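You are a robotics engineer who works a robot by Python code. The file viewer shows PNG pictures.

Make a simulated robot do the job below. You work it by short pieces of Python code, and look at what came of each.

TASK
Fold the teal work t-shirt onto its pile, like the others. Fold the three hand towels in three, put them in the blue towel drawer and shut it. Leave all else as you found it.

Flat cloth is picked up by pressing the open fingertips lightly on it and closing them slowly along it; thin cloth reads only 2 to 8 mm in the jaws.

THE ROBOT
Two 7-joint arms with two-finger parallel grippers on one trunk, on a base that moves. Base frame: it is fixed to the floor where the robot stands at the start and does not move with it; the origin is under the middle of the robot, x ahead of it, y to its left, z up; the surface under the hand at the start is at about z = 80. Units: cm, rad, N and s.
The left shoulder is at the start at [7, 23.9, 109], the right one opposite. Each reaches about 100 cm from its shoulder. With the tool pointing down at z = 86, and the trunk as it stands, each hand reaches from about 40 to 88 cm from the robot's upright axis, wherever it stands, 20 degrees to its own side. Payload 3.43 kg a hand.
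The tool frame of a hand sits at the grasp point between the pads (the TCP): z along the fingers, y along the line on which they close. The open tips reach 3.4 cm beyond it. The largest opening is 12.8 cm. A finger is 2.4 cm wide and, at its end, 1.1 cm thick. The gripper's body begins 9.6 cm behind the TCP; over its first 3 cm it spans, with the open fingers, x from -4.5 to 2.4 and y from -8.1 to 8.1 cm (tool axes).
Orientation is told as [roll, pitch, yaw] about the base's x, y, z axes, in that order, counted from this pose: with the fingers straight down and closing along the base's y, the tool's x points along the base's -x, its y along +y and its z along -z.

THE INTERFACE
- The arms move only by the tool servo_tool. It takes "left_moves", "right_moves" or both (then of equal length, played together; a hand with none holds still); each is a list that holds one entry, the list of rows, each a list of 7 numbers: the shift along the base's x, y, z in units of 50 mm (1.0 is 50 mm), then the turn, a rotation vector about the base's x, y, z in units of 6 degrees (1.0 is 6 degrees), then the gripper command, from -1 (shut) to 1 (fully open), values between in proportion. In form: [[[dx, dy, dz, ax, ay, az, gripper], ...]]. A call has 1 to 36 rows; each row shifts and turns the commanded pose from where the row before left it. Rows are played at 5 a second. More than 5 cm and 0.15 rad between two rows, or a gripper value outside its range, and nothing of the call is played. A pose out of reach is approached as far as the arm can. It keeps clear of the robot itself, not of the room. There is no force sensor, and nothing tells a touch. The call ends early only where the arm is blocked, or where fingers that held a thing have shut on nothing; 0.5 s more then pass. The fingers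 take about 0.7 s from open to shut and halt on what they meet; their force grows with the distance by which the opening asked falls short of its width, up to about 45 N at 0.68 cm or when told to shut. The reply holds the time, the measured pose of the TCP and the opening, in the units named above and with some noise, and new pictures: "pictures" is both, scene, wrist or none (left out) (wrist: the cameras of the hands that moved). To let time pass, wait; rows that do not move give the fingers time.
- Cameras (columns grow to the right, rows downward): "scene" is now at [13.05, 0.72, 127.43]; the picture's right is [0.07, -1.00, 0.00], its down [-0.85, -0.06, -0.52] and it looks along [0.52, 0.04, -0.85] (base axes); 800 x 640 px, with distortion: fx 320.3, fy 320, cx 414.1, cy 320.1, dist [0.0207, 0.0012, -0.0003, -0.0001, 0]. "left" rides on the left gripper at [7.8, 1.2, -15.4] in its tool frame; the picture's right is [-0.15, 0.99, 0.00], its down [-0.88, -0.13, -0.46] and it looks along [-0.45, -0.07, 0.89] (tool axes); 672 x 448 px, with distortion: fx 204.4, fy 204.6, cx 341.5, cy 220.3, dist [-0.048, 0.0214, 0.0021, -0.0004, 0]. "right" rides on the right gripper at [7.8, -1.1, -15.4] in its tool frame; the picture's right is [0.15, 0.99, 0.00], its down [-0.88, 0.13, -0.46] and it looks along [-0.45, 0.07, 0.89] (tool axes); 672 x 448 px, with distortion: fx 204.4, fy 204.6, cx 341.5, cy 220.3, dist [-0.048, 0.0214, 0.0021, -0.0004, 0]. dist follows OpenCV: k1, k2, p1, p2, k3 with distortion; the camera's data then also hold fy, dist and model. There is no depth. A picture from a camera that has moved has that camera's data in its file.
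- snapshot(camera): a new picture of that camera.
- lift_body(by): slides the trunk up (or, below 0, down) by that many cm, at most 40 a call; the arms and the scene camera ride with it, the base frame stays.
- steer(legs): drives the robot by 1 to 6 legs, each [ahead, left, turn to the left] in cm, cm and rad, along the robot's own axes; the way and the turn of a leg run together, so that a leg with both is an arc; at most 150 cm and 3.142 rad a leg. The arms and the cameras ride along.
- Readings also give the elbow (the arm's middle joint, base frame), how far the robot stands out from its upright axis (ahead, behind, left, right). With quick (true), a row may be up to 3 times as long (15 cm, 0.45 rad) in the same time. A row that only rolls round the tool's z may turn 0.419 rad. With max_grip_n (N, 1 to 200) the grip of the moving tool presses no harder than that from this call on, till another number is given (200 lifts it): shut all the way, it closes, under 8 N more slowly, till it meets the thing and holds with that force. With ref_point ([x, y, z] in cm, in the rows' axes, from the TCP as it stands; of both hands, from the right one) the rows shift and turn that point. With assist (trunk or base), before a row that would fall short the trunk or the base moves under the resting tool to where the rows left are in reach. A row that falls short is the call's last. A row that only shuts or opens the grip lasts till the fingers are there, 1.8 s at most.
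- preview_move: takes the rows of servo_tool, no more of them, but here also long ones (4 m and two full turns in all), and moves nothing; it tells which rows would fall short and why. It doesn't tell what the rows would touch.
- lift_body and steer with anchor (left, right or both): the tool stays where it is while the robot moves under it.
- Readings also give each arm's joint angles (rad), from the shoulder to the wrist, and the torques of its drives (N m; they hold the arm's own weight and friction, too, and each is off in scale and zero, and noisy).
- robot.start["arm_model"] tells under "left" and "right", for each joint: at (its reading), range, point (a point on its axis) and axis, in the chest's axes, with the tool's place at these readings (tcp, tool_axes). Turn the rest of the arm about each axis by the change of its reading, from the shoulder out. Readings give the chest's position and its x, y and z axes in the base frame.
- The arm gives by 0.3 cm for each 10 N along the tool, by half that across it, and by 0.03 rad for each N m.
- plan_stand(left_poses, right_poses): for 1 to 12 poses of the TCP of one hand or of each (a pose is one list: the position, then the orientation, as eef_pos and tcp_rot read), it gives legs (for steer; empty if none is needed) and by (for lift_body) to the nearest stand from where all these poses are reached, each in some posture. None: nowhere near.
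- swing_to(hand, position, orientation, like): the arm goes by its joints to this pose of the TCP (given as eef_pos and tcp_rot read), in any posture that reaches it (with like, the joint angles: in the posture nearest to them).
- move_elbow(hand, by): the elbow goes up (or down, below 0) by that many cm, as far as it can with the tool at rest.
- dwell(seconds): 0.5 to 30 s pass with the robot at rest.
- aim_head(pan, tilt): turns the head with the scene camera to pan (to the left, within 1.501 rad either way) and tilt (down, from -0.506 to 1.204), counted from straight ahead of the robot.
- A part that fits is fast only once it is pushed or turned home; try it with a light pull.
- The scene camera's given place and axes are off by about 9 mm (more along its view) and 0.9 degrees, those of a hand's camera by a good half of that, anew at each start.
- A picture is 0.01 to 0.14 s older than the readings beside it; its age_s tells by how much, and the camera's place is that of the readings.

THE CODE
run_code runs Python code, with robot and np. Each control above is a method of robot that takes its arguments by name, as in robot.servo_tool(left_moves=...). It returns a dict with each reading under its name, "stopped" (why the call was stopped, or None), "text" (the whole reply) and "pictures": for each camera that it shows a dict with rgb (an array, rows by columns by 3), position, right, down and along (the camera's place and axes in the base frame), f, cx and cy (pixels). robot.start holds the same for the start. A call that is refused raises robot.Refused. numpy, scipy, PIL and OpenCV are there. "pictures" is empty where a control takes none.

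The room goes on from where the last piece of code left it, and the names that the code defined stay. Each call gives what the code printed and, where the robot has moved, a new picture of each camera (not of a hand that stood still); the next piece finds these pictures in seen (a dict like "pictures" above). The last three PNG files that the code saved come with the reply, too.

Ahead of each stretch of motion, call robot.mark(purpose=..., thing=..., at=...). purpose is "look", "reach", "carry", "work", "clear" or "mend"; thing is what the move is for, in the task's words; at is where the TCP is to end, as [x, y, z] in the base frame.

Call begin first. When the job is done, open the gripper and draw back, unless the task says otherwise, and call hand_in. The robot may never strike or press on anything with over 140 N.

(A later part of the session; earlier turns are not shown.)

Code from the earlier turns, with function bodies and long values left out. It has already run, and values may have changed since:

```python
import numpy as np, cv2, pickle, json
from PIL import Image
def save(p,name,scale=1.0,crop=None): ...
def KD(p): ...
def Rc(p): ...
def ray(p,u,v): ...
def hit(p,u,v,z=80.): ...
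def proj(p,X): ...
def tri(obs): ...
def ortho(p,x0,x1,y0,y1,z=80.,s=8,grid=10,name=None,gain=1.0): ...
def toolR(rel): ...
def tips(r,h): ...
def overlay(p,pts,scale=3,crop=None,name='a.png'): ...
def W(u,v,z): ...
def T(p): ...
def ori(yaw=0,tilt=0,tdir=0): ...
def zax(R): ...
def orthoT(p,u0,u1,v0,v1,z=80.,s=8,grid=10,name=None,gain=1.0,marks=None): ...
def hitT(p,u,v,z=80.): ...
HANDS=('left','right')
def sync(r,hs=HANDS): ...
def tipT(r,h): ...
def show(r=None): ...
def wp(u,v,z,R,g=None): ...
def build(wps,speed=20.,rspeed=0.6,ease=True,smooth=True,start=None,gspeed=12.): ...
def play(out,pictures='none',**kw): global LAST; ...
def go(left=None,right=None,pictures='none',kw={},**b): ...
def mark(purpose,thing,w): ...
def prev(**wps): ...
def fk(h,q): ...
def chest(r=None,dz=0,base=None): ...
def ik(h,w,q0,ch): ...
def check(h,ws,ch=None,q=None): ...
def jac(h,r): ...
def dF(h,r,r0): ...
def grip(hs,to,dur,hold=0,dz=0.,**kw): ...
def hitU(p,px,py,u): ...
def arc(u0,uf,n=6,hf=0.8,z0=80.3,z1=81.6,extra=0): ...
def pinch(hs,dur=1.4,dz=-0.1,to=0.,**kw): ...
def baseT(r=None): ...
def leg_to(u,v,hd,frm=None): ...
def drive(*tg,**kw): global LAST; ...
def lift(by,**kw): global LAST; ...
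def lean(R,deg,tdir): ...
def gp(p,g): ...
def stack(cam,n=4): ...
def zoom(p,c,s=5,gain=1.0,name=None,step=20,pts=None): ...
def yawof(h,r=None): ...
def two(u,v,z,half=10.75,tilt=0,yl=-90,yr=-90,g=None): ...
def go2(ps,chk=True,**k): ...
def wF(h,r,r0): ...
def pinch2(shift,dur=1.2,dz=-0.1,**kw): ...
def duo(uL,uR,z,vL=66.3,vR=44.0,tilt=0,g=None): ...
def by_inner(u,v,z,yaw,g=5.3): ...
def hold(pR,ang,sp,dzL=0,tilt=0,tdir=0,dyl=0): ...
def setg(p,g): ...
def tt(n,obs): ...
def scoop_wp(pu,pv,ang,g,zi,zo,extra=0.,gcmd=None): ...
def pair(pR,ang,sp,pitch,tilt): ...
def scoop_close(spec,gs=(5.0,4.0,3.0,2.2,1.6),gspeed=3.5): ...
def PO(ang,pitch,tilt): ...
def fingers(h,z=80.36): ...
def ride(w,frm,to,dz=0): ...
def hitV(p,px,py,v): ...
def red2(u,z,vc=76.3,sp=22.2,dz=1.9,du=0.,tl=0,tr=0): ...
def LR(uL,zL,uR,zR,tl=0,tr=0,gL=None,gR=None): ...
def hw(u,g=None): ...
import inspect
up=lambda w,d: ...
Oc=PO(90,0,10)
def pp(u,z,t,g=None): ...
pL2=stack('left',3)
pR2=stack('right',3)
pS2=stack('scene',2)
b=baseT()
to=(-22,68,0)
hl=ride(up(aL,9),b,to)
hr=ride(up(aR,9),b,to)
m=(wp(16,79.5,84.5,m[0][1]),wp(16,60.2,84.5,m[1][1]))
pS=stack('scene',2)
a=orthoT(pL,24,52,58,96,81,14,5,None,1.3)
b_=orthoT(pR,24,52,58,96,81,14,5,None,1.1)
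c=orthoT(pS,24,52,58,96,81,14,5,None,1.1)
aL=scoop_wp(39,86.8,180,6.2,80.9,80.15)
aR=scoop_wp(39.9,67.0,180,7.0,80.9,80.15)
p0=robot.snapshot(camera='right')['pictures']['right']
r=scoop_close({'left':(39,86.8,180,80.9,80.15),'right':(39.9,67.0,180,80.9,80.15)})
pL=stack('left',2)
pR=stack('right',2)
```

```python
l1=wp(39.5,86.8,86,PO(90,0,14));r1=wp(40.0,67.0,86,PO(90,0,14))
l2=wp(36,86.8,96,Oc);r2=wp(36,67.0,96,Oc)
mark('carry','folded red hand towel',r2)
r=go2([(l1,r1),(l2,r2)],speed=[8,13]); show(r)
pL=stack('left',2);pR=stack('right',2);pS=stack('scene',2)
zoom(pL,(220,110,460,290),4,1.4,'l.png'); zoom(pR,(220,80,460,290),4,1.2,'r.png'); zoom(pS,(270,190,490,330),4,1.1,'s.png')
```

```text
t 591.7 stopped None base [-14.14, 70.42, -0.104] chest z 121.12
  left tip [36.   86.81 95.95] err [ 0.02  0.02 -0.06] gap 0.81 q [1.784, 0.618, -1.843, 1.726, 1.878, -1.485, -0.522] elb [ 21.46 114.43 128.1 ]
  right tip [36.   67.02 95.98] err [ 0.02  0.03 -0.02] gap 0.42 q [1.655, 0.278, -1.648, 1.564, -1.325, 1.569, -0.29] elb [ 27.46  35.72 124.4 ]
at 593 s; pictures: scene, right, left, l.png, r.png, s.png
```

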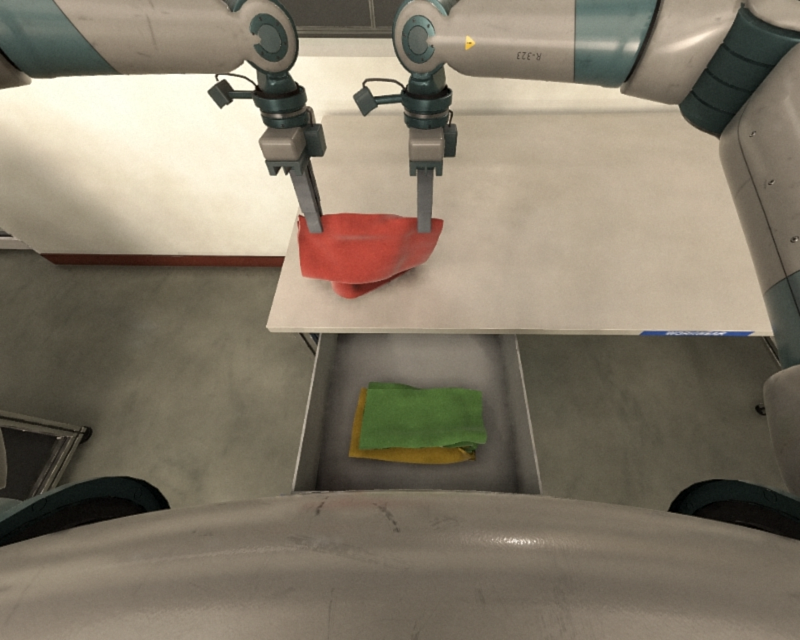

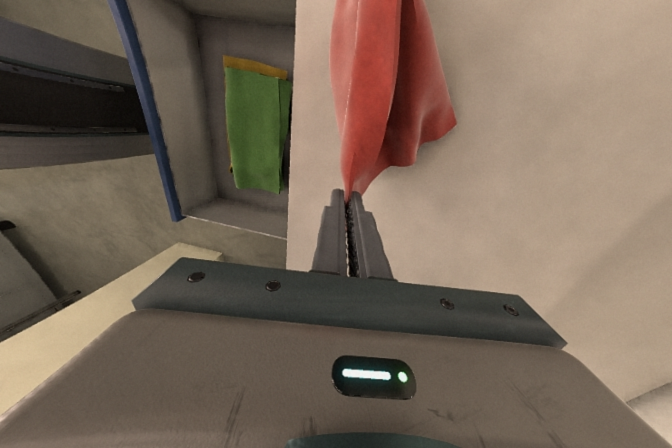

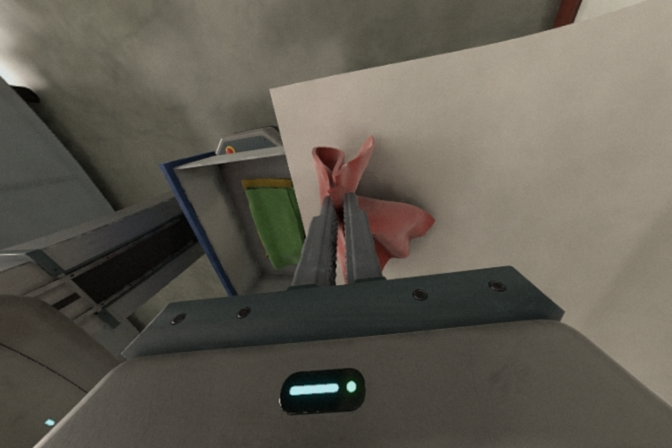

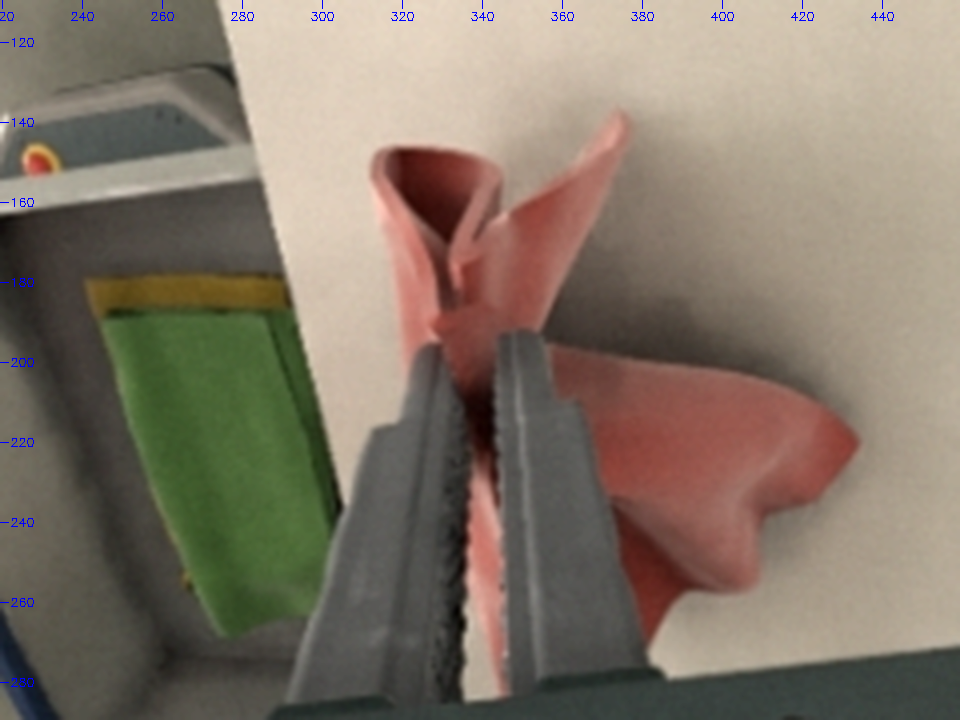

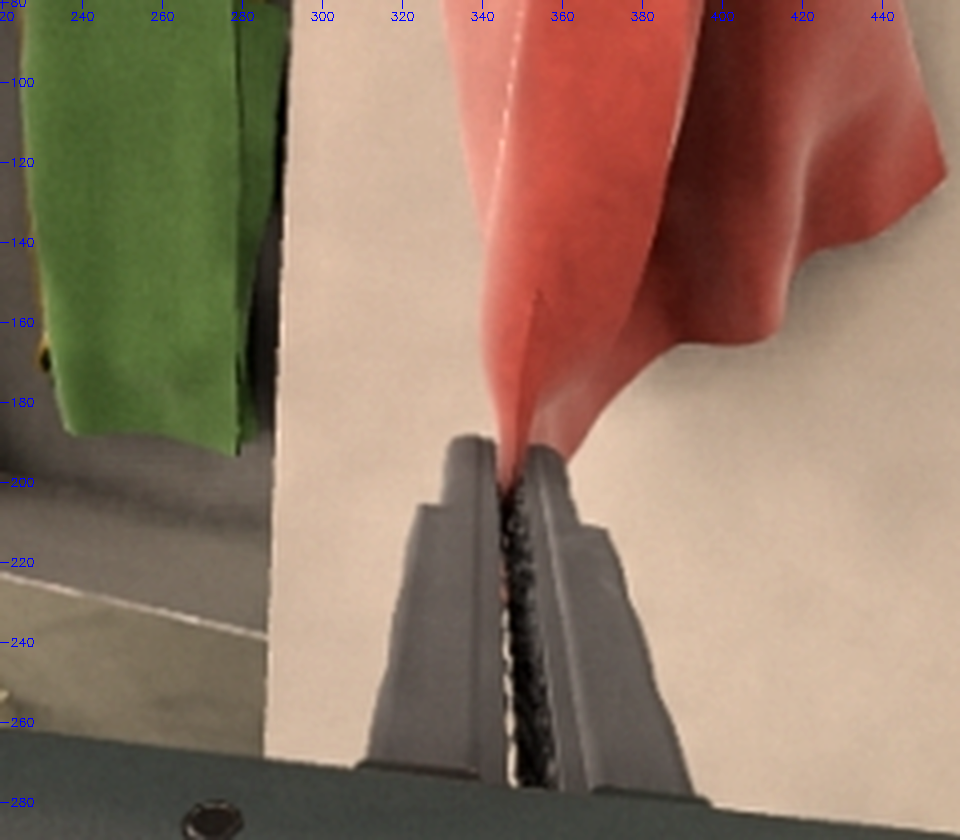

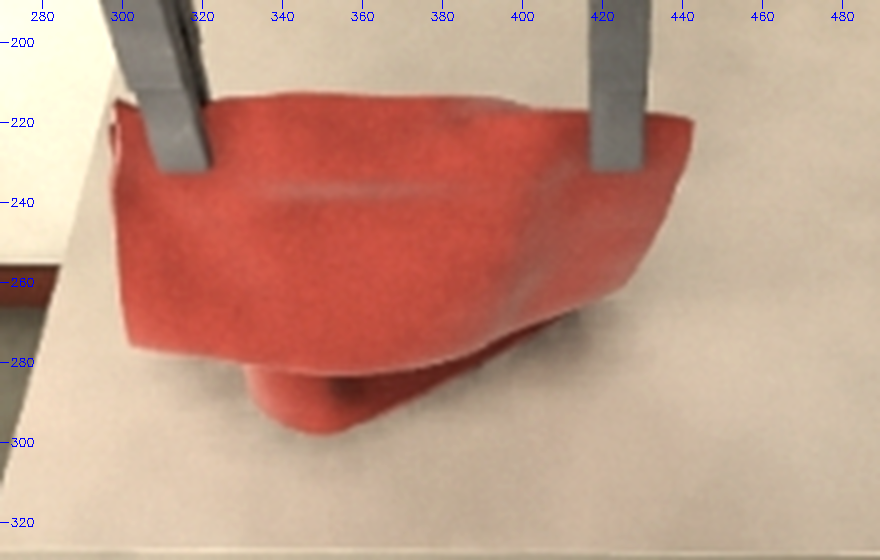

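```python
import types
fs=[k for k,v in list(globals().items()) if isinstance(v,types.FunctionType)]
print(fs)
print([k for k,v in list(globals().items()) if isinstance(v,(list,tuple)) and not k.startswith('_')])
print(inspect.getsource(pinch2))
tt('A right corner',[(pL,434,220),(pR,456,124)])
tt('bump',[(pL,408,256),(pR,413,163)])
tt('B-M left',[(pL,313,151),(pS,302,275)])
```

```text
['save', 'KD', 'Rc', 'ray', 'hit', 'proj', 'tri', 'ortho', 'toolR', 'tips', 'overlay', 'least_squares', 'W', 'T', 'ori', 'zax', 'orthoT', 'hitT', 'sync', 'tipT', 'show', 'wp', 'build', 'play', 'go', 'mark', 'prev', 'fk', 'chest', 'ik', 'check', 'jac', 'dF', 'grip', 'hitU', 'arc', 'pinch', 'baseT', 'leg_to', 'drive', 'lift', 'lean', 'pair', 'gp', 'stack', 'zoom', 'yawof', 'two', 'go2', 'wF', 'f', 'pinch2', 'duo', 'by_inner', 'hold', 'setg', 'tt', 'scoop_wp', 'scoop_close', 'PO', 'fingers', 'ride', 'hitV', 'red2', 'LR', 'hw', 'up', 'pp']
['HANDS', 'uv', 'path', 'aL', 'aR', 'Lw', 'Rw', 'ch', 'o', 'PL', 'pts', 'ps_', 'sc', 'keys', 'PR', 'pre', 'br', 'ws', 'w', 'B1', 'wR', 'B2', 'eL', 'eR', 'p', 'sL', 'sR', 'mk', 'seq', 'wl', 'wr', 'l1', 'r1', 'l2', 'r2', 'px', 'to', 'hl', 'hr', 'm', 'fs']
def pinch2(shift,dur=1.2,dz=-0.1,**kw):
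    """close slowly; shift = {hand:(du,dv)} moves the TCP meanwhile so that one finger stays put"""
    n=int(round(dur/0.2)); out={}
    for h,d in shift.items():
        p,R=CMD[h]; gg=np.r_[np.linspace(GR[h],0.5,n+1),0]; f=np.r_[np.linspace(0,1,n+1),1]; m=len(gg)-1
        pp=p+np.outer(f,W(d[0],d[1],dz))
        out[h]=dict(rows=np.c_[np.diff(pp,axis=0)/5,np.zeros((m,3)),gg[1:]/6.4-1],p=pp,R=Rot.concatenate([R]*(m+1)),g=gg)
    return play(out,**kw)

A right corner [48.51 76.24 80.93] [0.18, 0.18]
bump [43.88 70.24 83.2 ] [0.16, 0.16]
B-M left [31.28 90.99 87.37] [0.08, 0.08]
at 593 s; pictures: none, as the robot has not moved
```

```python
import linecache
print({k:[np.round(j['range'],2).tolist() for j in robot.start['arm_model'][k]['joints']] if isinstance(robot.start['arm_model'][k],dict) and 'joints' in robot.start['arm_model'][k] else str(robot.start['arm_model'][k])[:600] for k in ('left','right')})
ch=chest(base=(-38.5,67.5,0,134.6))
def tp(u,vR,zR,sp,f,pL_,pR_,g=None):
    a=np.radians(f); return wp(u,vR+sp*np.cos(a),zR-sp*np.sin(a),PO(90,-pL_,0),g), wp(u,vR,zR,PO(90,-pR_,0))
ps=[tp(19,66,109.5,19.8,0,0,0),tp(15,64.5,115,19.5,28,27,10),tp(11,63,120,19,54,52,20),tp(9,62,123,18.7,74,72,28)]
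for i,h in enumerate(HANDS):
    check(h,[p[i] for p in ps]+[wp(-3,(77,57.5)[i],108,PO(90,0,0)),wp(16,(77,57.5)[i],93,PO(90,0,0)),wp(0,(77,57.5)[i],78,PO(90,0,0)),wp(10.5,(77,57.5)[i],67.5,PO(90,0,12))],ch)
print(T(zax(PO(90,-72,0))), HANDS)
```

```text
{'left': "{'at': [1.37357, 1.10549, -0.95574, 1.91672, 1.6345, -2.01097, 0.79727], 'range': [[-1.15192, 2.96706], [-0.40143, 2.56563], [-2.56563, 2.56563], [0.03491, 2.51327], [-2.86234, 2.86234], [-2.00713, 2.00713], [-3.00197, 3.00197]], 'point': [[6.53, 16.16, 0.09], [6.53, 23.78, 0.1], [12.19, 35.27, -0.99], [28.09, 60.87, -2.14], [37.13, 56.23, 2.7], [51.52, 41.39, 12.52], [51.57, 41.4, 7.02]], 'axis': [[0.0, -1.0, -0.0015], [0.1918, -0.0015, 0.9814], [-0.4404, -0.8938, 0.0847], [0.3494, -0.2575, -0.9009], [-0.6288, 0.6484, -0.4292], [-0.7155, -0.6986, -0.0072], [-0.0076, -0.0025, 1.0]], 'slides': ", 'right': "{'at': [1.73817, 0.23387, -1.34338, 1.2315, -1.50343, 1.87309, -2.11464], 'range': [[-1.15192, 2.96706], [-0.40143, 2.56563], [-2.56563, 2.56563], [0.03491, 2.51327], [-2.86234, 2.86234], [-2.00713, 2.00713], [-3.00197, 3.00197]], 'point': [[6.53, -16.49, 0.04], [6.53, -24.11, 0.03], [18.85, -27.09, 2.16], [48.19, -30.96, 7.99], [56.24, -23.91, 11.47], [67.52, -5.23, 18.4], [67.56, -5.22, 12.9]], 'axis': [[0.0, -1.0, -0.0015], [0.1709, 0.0015, -0.9853], [0.9585, -0.2321, 0.1659], [-0.218, -0.2207, 0.9507], [0.4925, 0.8161, 0.3024], [-0.8553, 0.5181, -0.0051], [0.0069, 0.0016, -1.0]], 'slides':"}
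left [ 19.   85.8 109.5] err 0.0 [ 1.8   0.66 -1.85  1.87  1.71 -1.39 -0.4 ] elbow [  3. 115. 142.]
left [ 15.    81.72 105.85] err 0.0 [ 1.6   0.89 -1.76  2.01  1.76 -1.   -0.54] elbow [ -2. 122. 135.]
left [ 11.    74.17 104.63] err 0.0 [ 1.32  0.95 -1.65  2.08  1.9  -0.62 -0.76] elbow [ -5. 124. 128.]
left [  9.    67.15 105.02] err 0.0 [ 0.95  0.88 -1.39  2.04  2.13 -0.46 -1.12] elbow [ -7. 122. 118.]
left [ -3.  77. 108.] err 0.0 [ 1.69  0.5  -1.7   2.48  1.59 -1.44  0.4 ] elbow [  7. 109. 139.]
left [16. 77. 93.] err 0.0 [ 1.48  0.47 -1.86  1.84  1.4  -1.27 -0.17] elbow [  7. 108. 130.]
left [ 0. 77. 78.] err 0.0 [ 1.14  0.48 -1.98  2.05  0.92 -1.26  0.19] elbow [  3. 108. 117.]
left [10.5 77.  67.5] err 0.0 [ 1.01  0.33 -1.83  1.32  1.32 -1.14 -0.48] elbow [  3. 102. 112.]
right [ 19.   66.  109.5] err 0.0 [ 1.67  0.31 -1.67  1.7  -1.48  1.49 -0.18] elbow [ 10.  34. 139.]
right [ 15.   64.5 115. ] err 0.0 [ 1.8   0.25 -1.68  1.77 -1.37  1.65 -0.07] elbow [  9.  36. 144.]
right [ 11.  63. 120.] err 0.0 [ 1.91  0.19 -1.69  1.81 -1.25  1.8   0.02] elbow [  8.  39. 149.]
right [  9.  62. 123.] err 0.0 [ 1.97  0.13 -1.7   1.81 -1.17  1.9   0.05] elbow [  8.  41. 151.]
right [ -3.   57.5 108. ] err 0.0 [ 1.65  0.51 -1.65  2.48 -1.55  1.49  0.39] elbow [  7.  25. 138.]
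right [16.  57.5 93. ] err 0.0 [ 1.45  0.49 -1.82  1.84 -1.76  1.31 -0.18] elbow [  7.  26. 129.]
right [ 0.  57.5 78. ] err 0.0 [ 1.12  0.49 -1.95  2.05 -2.23  1.28  0.17] elbow [  3.  26. 116.]
right [10.5 57.5 67.5] err 0.0 [ 0.99  0.34 -1.8   1.33 -1.84  1.16 -0.49] elbow [  2.  32. 111.]
[-0.   -0.95 -0.31] ('left', 'right')
at 593 s; pictures: none, as the robot has not moved
```

```python
ps=[tp(14,64.5,115,19.4,28,27,9),tp(11,63,120,18.9,54,52,17),tp(9,62,123,18.5,73,71,22)]
mark('mend','red hand towel',ps[-1][1])
lift(13.5); r=drive((-42,67,0)); show(r)
r=go2(ps,speed=14,rspeed=0.55); show(r)
pL=stack('left',2);pR=stack('right',2);pS=stack('scene',2)
zoom(pS,(290,130,530,430),3,1.1,'s.png'); zoom(pL,(180,40,520,300),3,1.3,'l.png'); zoom(pR,(180,60,520,300),3,1.2,'r.png')
```

```text
chest z 134.54 None
base [-42.72  66.34  -0.26] None
t 598.1 stopped None base [-35.43, 70.5, -0.111] chest z 134.55
  left tip [ 14.88  85.18 109.58] err [0. 0. 0.] gap 0.79 q [1.796, 0.62, -1.855, 1.733, 1.88, -1.473, -0.52] elb [  0.41 112.88 141.9 ]
  right tip [ 14.82  65.39 109.58] err [0. 0. 0.] gap 0.42 q [1.667, 0.278, -1.665, 1.566, -1.314, 1.555, -0.291] elb [  6.42  34.07 138.3 ]
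t 602.8 stopped None base [-35.41, 70.5, -0.111] chest z 134.51
  left tip [  9.13  67.46 105.25] err [ 0.15  0.03 -0.06] gap 0.77 q [1.033, 0.862, -1.422, 1.955, 2.238, -0.518, -1.203] elb [ -9.31 121.   119.5 ]
  right tip [  9.15  62.04 122.93] err [ 0.17  0.02 -0.07] gap 0.42 q [2.056, 0.155, -1.803, 1.738, -1.147, 1.74, -0.091] elb [  2.66  39.1  153.8 ]
at 604 s; pictures: scene, right, left, s.png, l.png, r.png
```

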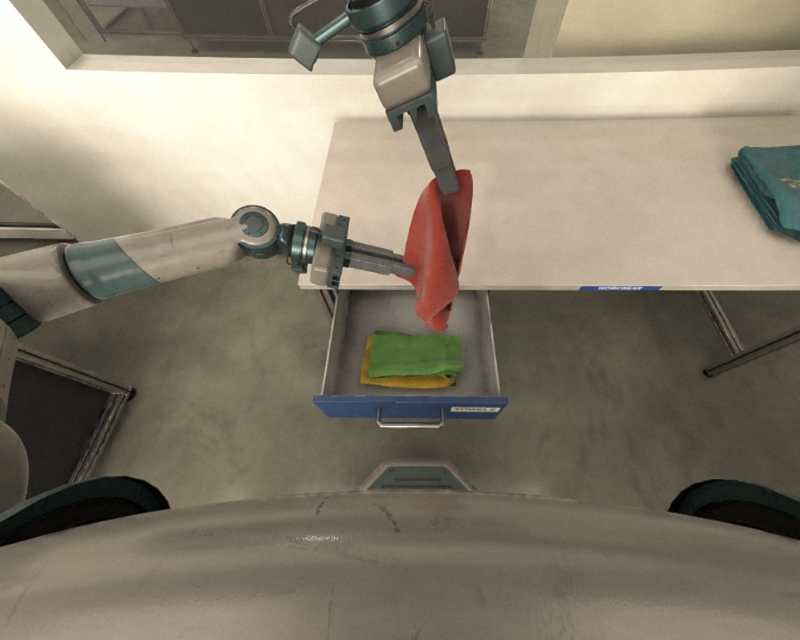

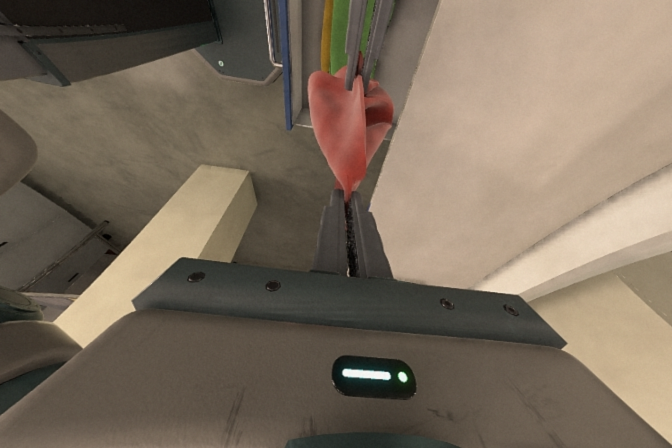

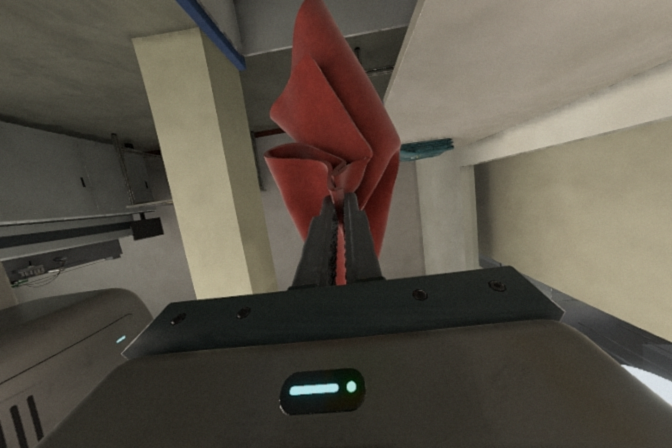

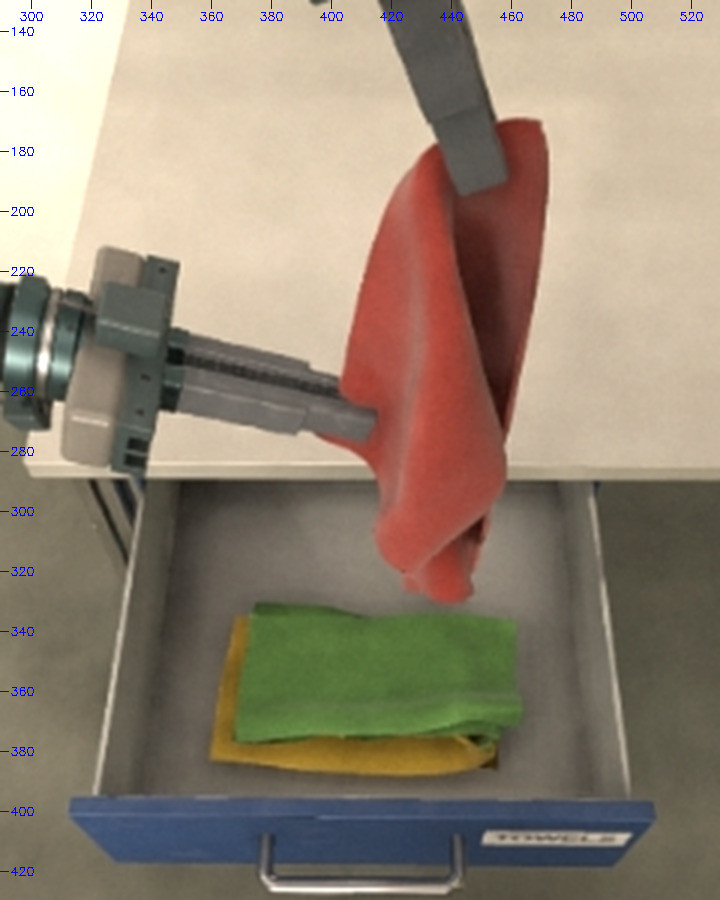

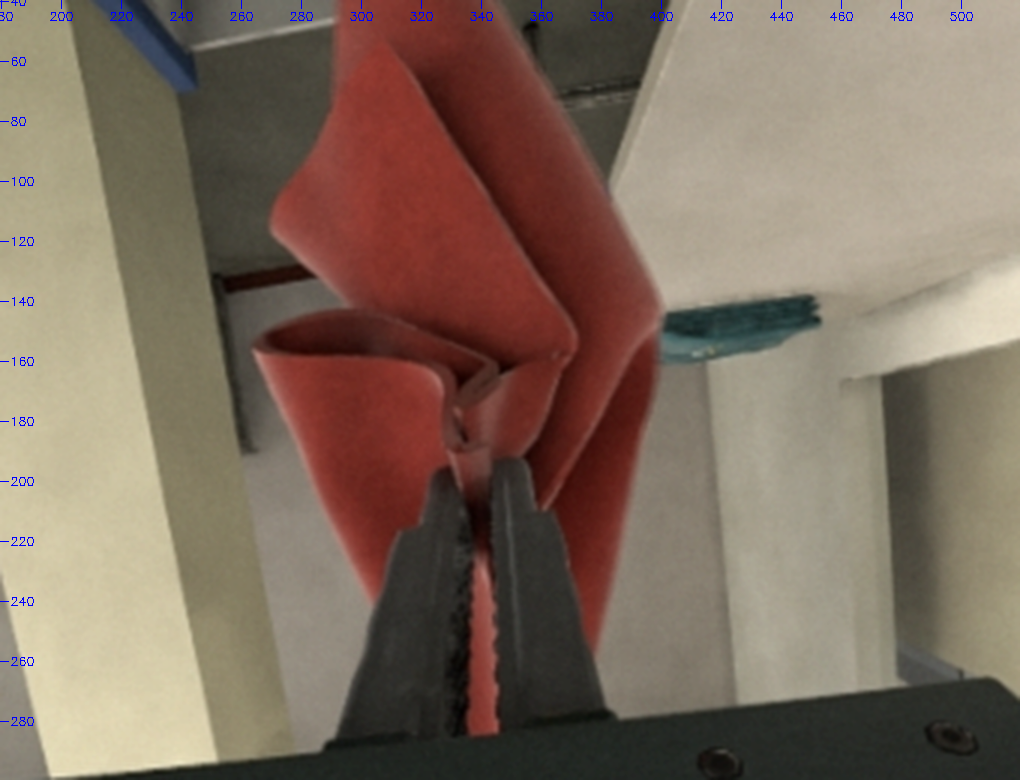

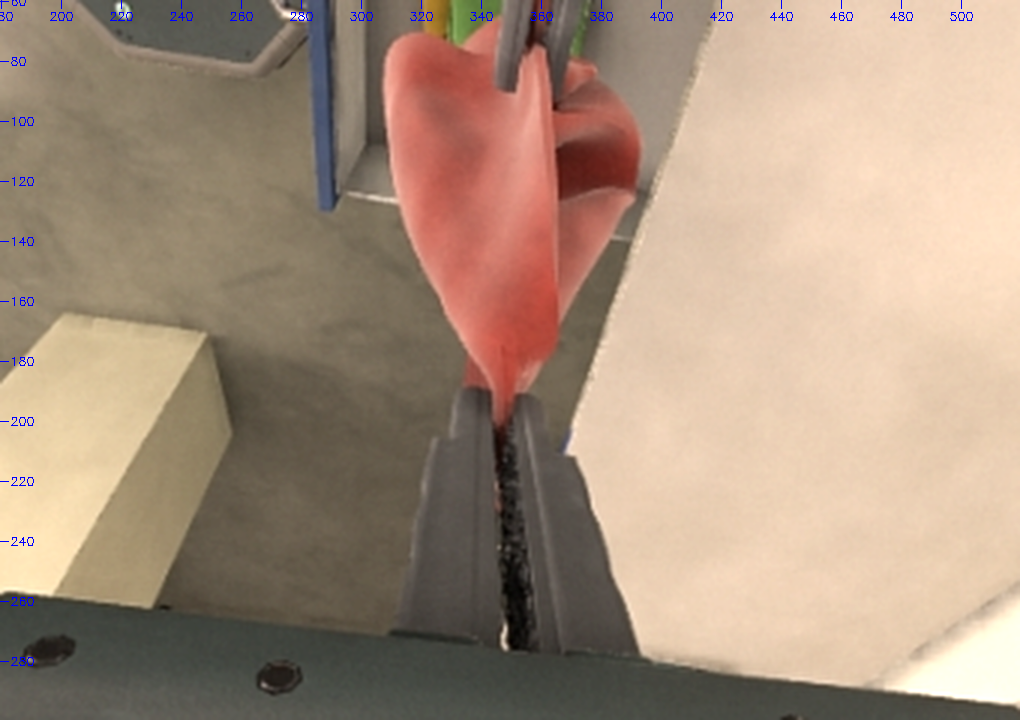

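```python
mark('mend','red hand towel',ps[-1][0])
r=grip(['left'],4.5,0.6,hold=4); show(r)
pL=stack('left',2);pR=stack('right',2);pS=stack('scene',2)
zoom(pS,(340,150,500,380),4,1.1,'s.png'); zoom(pL,(220,40,460,300),3,1.4,'l.png'); zoom(pR,(270,20,430,220),4,1.2,'r.png')
```

```text
t 606.1 stopped None base [-35.41, 70.5, -0.111] chest z 134.51
  left tip [  9.15  67.36 105.18] err [ 0.16 -0.07 -0.14] gap 4.49 q [1.028, 0.86, -1.417, 1.951, 2.241, -0.52, -1.204] elb [ -9.3 120.9 119.3]
  right tip [  9.18  62.06 122.92] err [ 0.2   0.04 -0.08] gap 0.42 q [2.056, 0.155, -1.805, 1.74, -1.15, 1.74, -0.087] elb [  2.65  39.2  153.9 ]
at 609 s; pictures: scene, left, s.png, l.png, r.png
```

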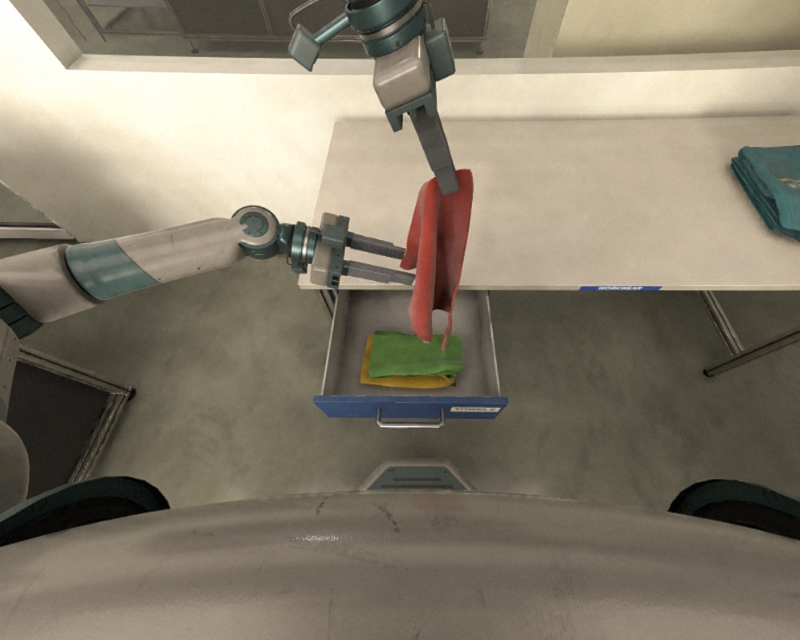

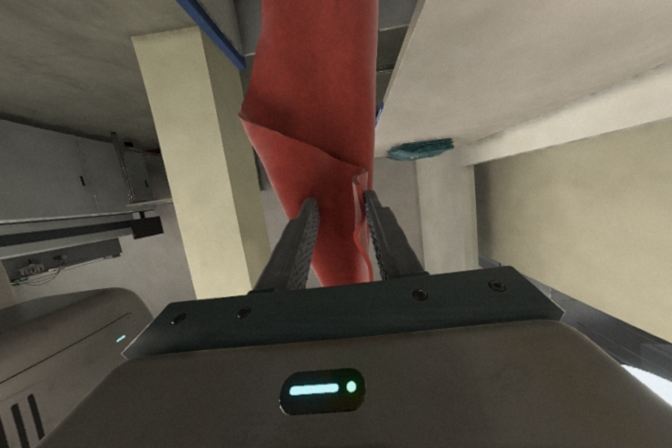

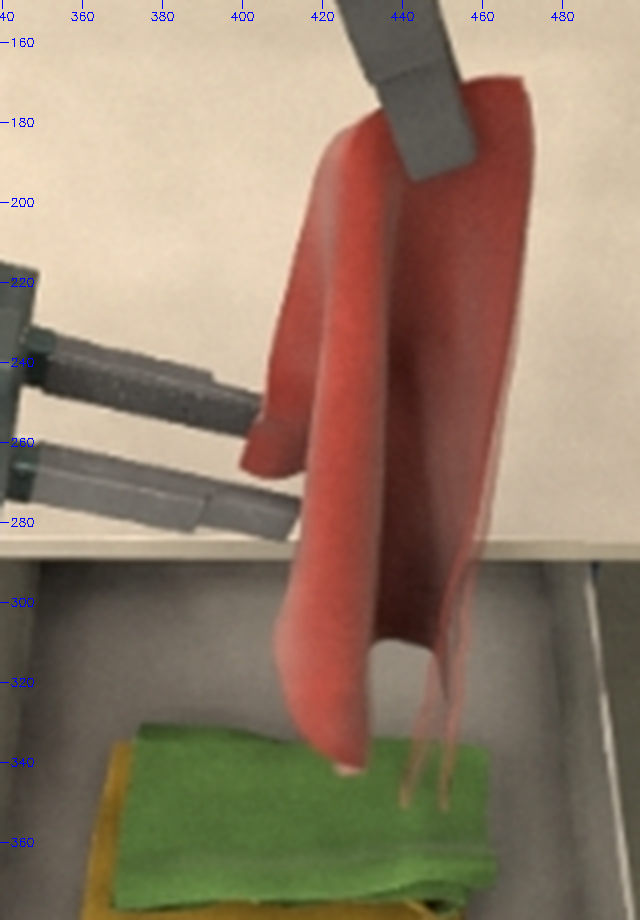

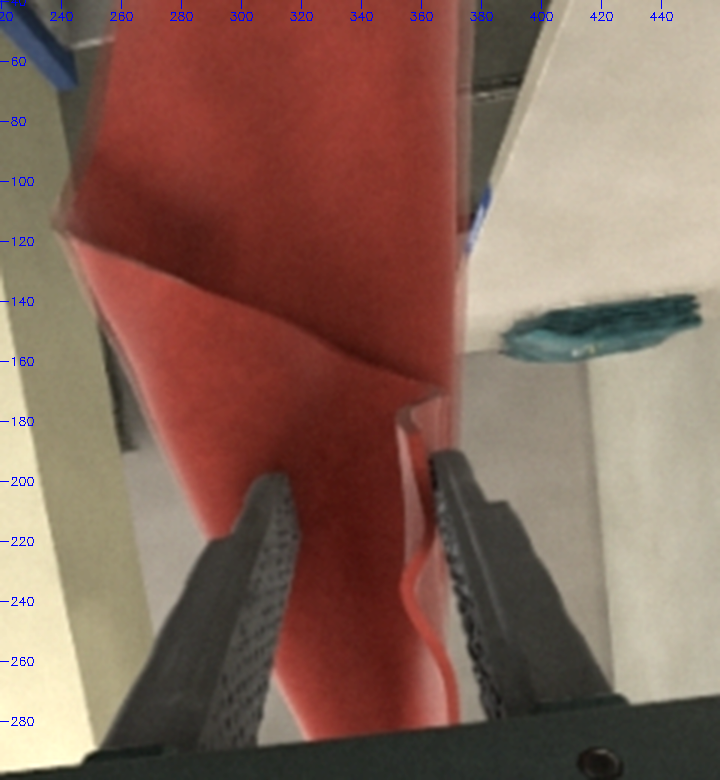

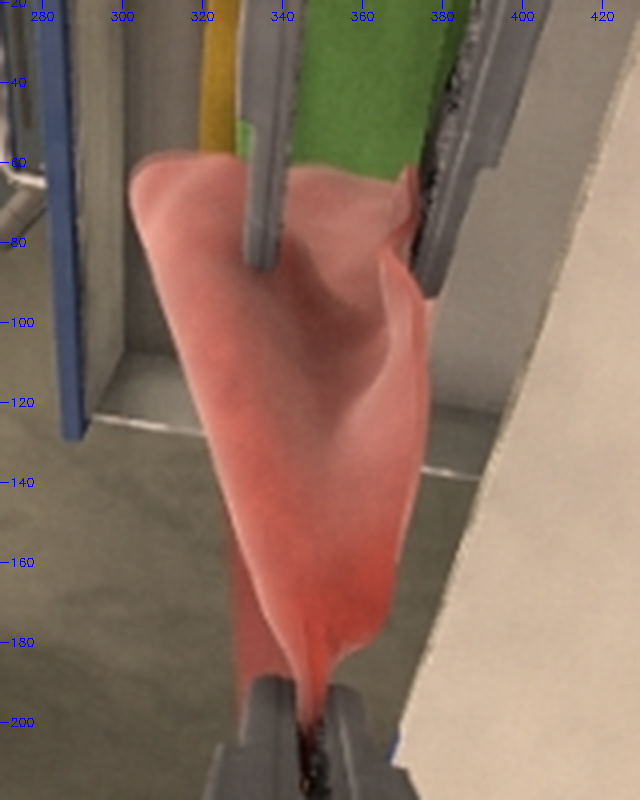

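```python
pL=stack('left',3);pR=stack('right',3);pS=stack('scene',3)
F=fingers('left'); print(np.round(F,1))
zoom(pS,(370,210,450,300),10,1.1,'s.png',step=10); zoom(pL,(290,140,410,290),7,1.7,'l.png',step=10); zoom(pR,(320,40,400,140),9,1.2,'r.png',step=10)
for n,p in(('S',pS),('L',pL),('R',pR)): print(n,np.round(proj(p,[W(*x) for x in F]),0).tolist())
```

```text
[[ 11.4  67.  106.3]
 [ 11.4  67.7 104. ]
 [ 12.5  67.  106.3]
 [ 12.5  67.7 104. ]
 [  6.9  67.  106.3]
 [  6.9  67.8 104. ]
 [  5.8  67.  106.3]
 [  5.8  67.8 104. ]]
S [[413.0, 253.0], [409.0, 261.0], [413.0, 248.0], [409.0, 256.0], [413.0, 272.0], [409.0, 279.0], [413.0, 276.0], [409.0, 284.0]]
L [[365.0, 212.0], [363.0, 190.0], [376.0, 211.0], [374.0, 188.0], [322.0, 218.0], [317.0, 196.0], [311.0, 219.0], [306.0, 198.0]]
R [[368.0, 96.0], [369.0, 85.0], [376.0, 98.0], [376.0, 87.0], [335.0, 91.0], [337.0, 80.0], [327.0, 89.0], [330.0, 78.0]]
at 611 s; pictures: s.png, l.png, r.png
```

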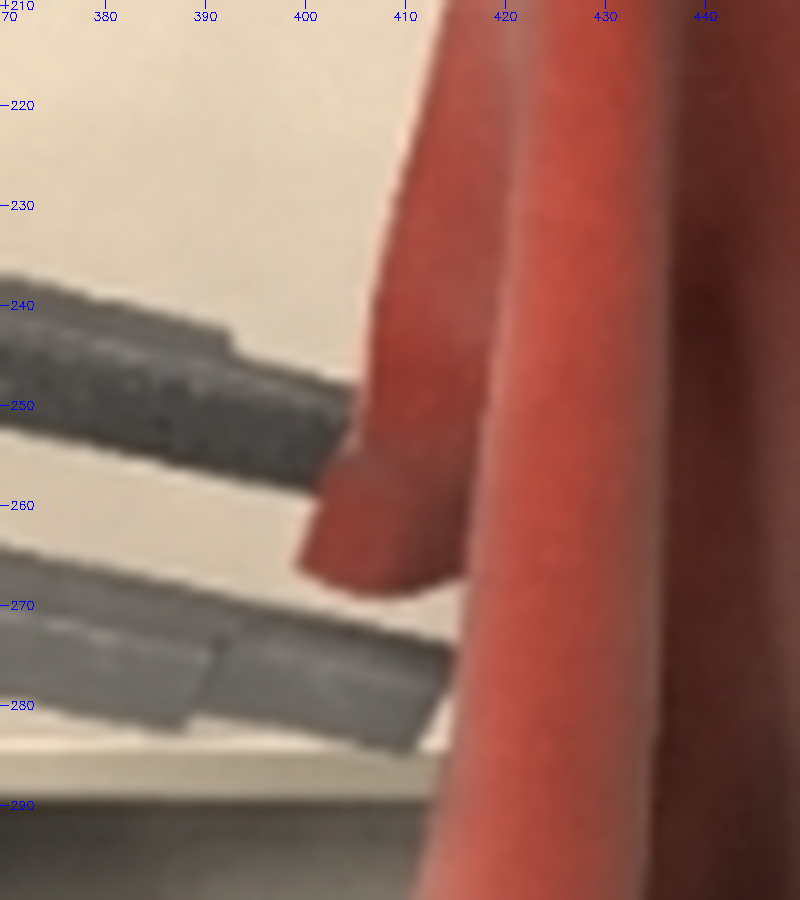

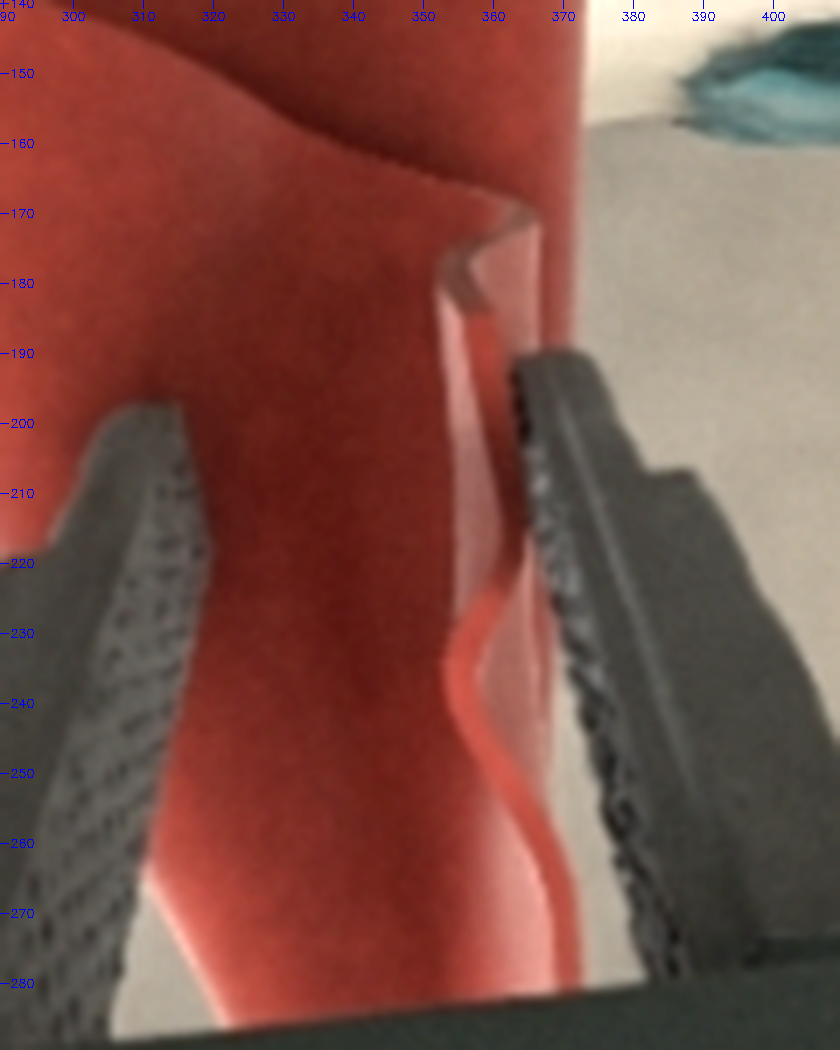

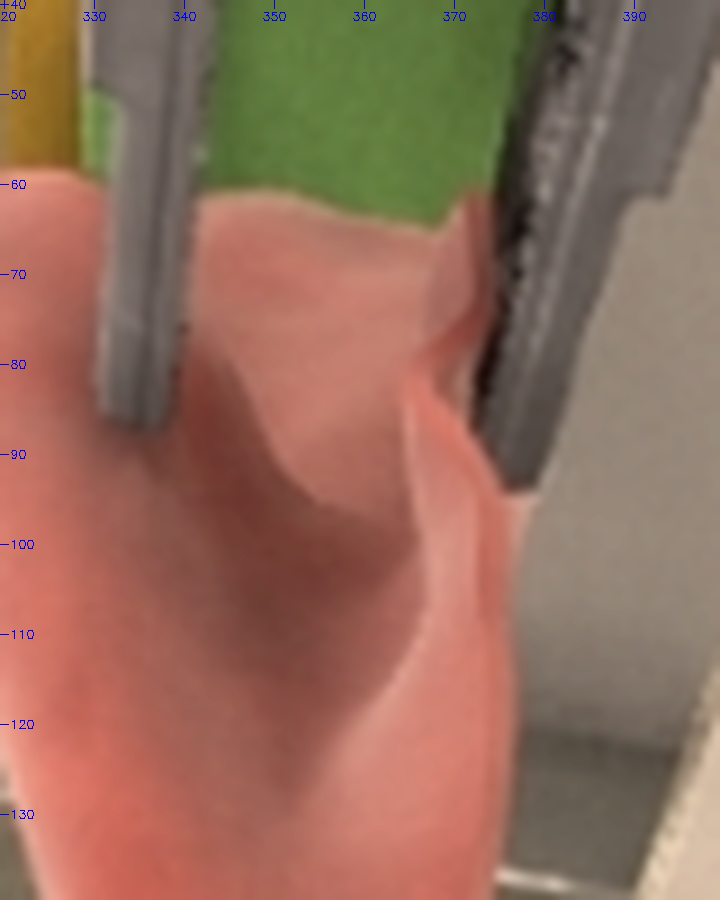

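```python
tt('corner',[(pL,358,184),(pS,400,265.5),(pR,371,62)])
Rl=PO(90,-71,0); d=T(zax(Rl)); p0=T(ps[-1][0][0]); print(p0,d)
ws=[wp(*(p0+d*0.6+[1.2,0,0]),Rl,2.4),wp(*(p0+d*2.1+[1.6,0,0]),Rl,1.5),wp(*(p0+d*2.2+[1.6,0,0]),Rl,0.)]
q=prev(left=ws); assert 'every row' in q['text']
mark('mend','red hand towel',ws[-1])
r=go(left=ws,speed=4.,gspeed=4.5,ease=False); r=grip(['left'],0.,0.2); show(r)
pL=stack('left',3);pR=stack('right',3);pS=stack('scene',3)
zoom(pS,(370,210,450,300),10,1.1,'s.png',step=10); zoom(pL,(290,140,410,290),7,1.7,'l.png',step=10); zoom(pR,(320,40,400,140),9,1.2,'r.png',step=10)
```

```text
corner [ 10.99  69.9  103.31] [0.18, 0.43, 0.44]
[  9.    67.41 105.31] [-0.   -0.95 -0.33]
every row is in reach
t 613.7 stopped None base [-35.41, 70.5, -0.111] chest z 134.51
  left tip [ 10.72  65.27 104.51] err [ 0.13 -0.07 -0.1 ] gap 0.31 q [1.031, 0.796, -1.417, 1.895, 2.222, -0.52, -1.187] elb [ -7.67 118.86 118.4 ]
  right tip [  9.18  62.06 122.92] err [ 0.2   0.04 -0.08] gap 0.42 q [2.056, 0.154, -1.805, 1.74, -1.148, 1.74, -0.087] elb [  2.65  39.2  153.9 ]
at 616 s; pictures: scene, left, s.png, l.png, r.png
```

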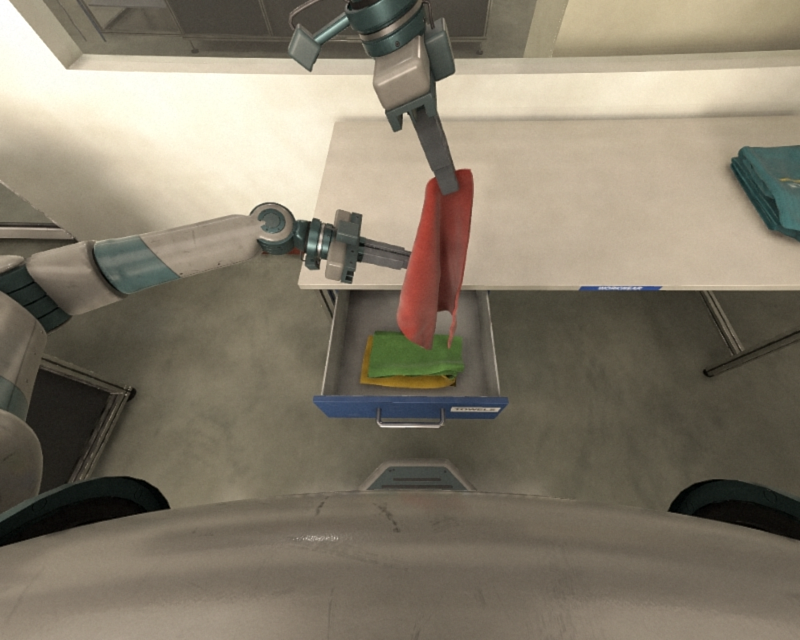

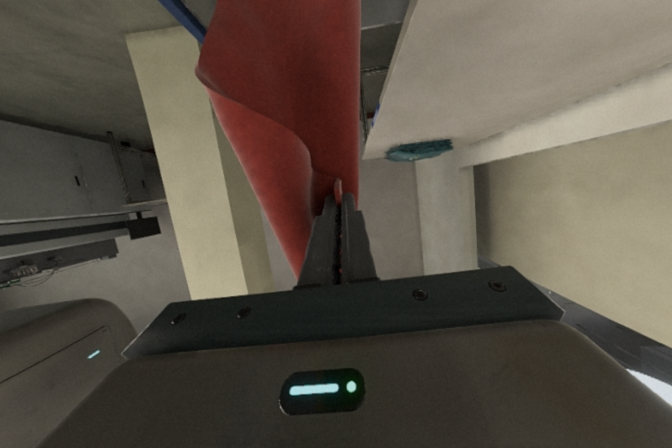

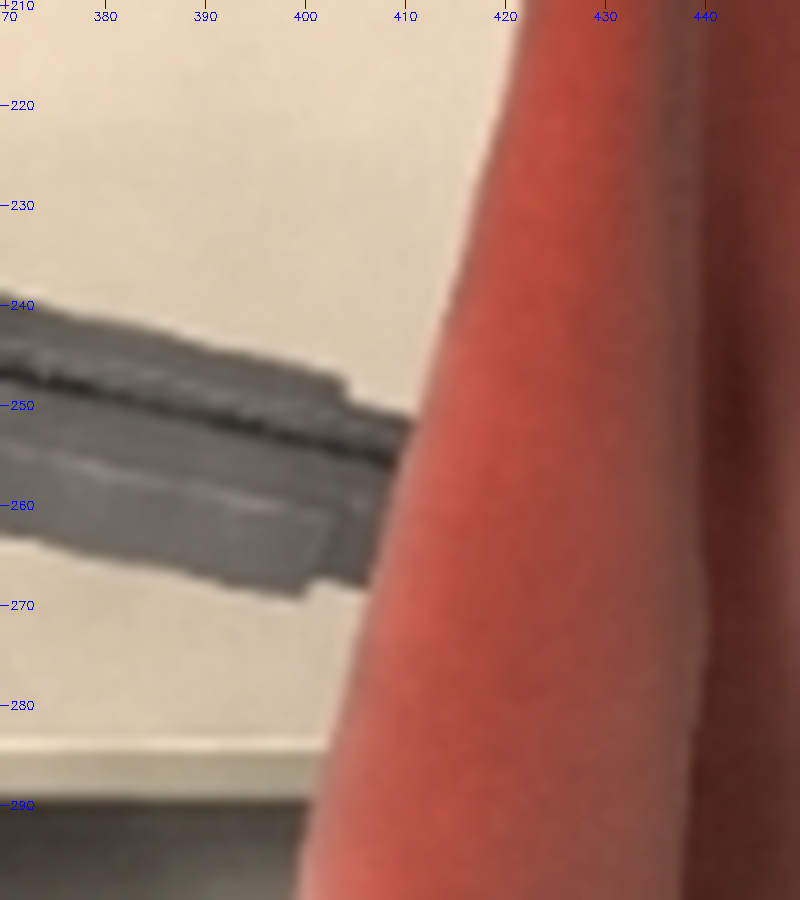

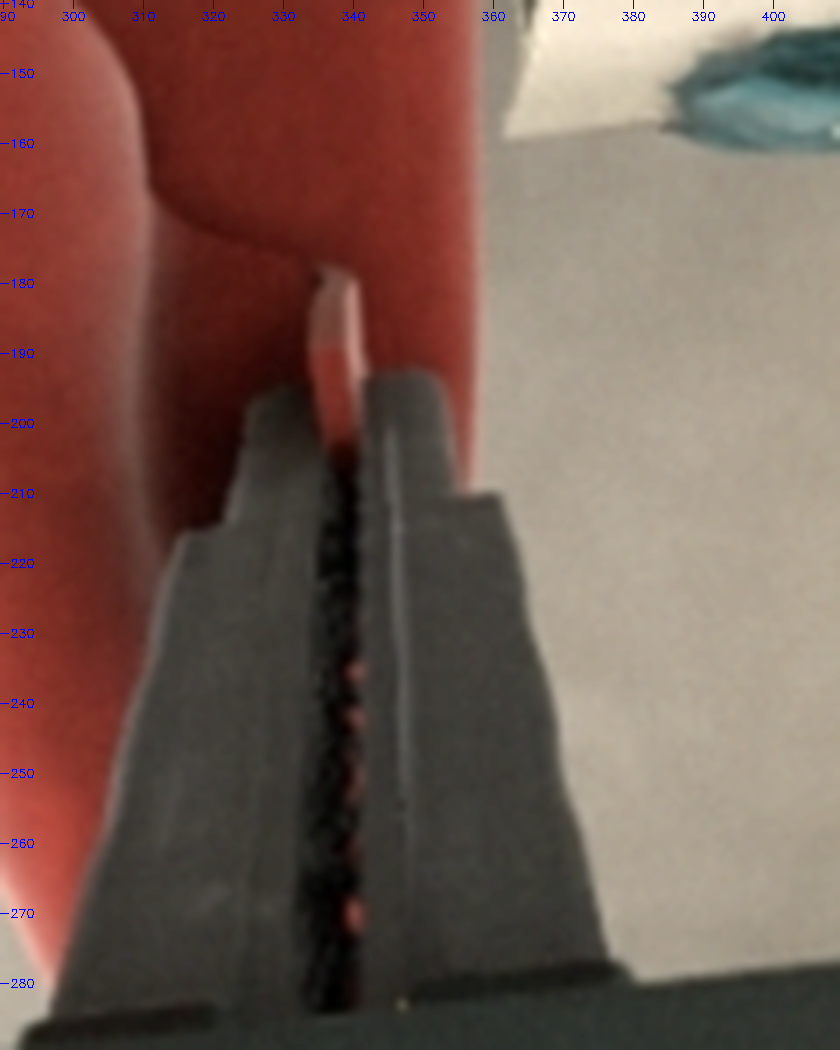

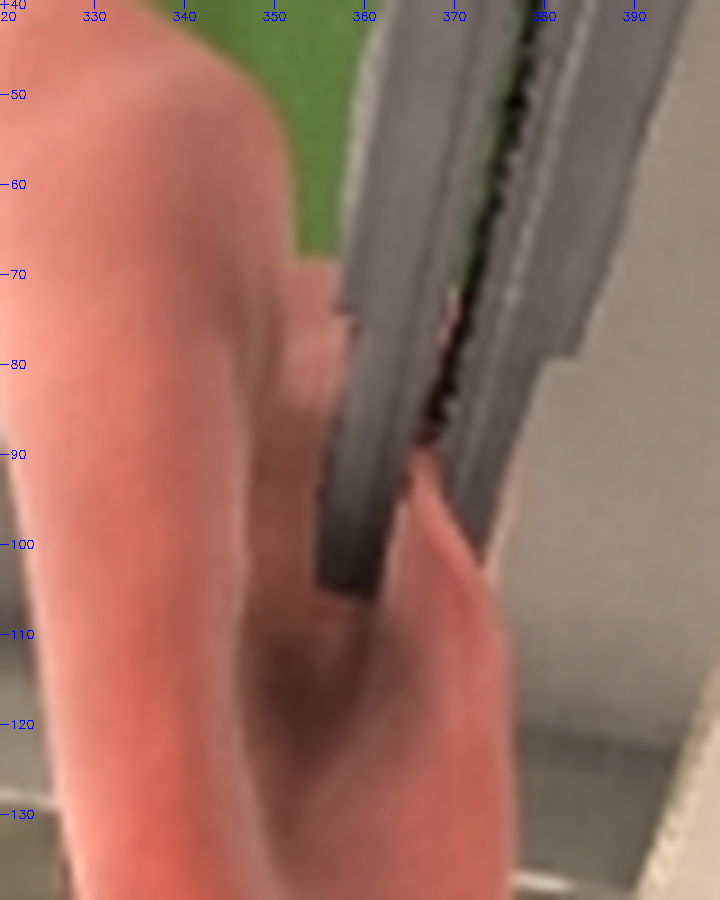

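```python
def rd(u,z,vL=78.4,vR=57.9,dz=2.6,tl=0,tr=0,du=0.,g=None): return wp(u,vL,z+dz,PO(90,0,tl),g), wp(u+du,vR,z,PO(90,0,tr),g)
ps=[(wp(9.5,72.5,106.5,PO(90,-47,0)),wp(8,60.5,120,PO(90,-15,0))),(wp(7,77,111,PO(90,-22,0)),wp(6.5,58.8,116,PO(90,-7,0))),rd(5,112.5)]
for a,b in ps: print(np.linalg.norm(a[0]-b[0]))
mark('mend','red hand towel',ps[-1][1])
r=go2(ps,speed=12,rspeed=0.55); show(r)
pL=stack('left',1);pR=stack('right',1);pS=stack('scene',1)
zoom(pS,(300,170,530,430),3,1.1,'s.png'); zoom(pL,(220,60,460,300),3,1.4,'l.png'); zoom(pR,(220,20,460,280),3,1.2,'r.png')
```

```text
18.12456896039186
18.880942773071475
20.664220285314425
t 620.2 stopped None base [-35.41, 70.5, -0.111] chest z 134.57
  left tip [  5.18  78.3  115.03] err [ 0.17 -0.1  -0.07] gap 0.31 q [2.012, 0.565, -1.885, 2.157, 1.845, -1.314, -0.072] elb [ -0.98 110.82 149.8 ]
  right tip [  5.13  57.88 112.41] err [ 0.14 -0.05 -0.09] gap 0.42 q [1.874, 0.508, -1.789, 2.14, -1.382, 1.37, 0.017] elb [  1.9   24.54 145.6 ]
at 622 s; pictures: scene, right, left, s.png, l.png, r.png
```

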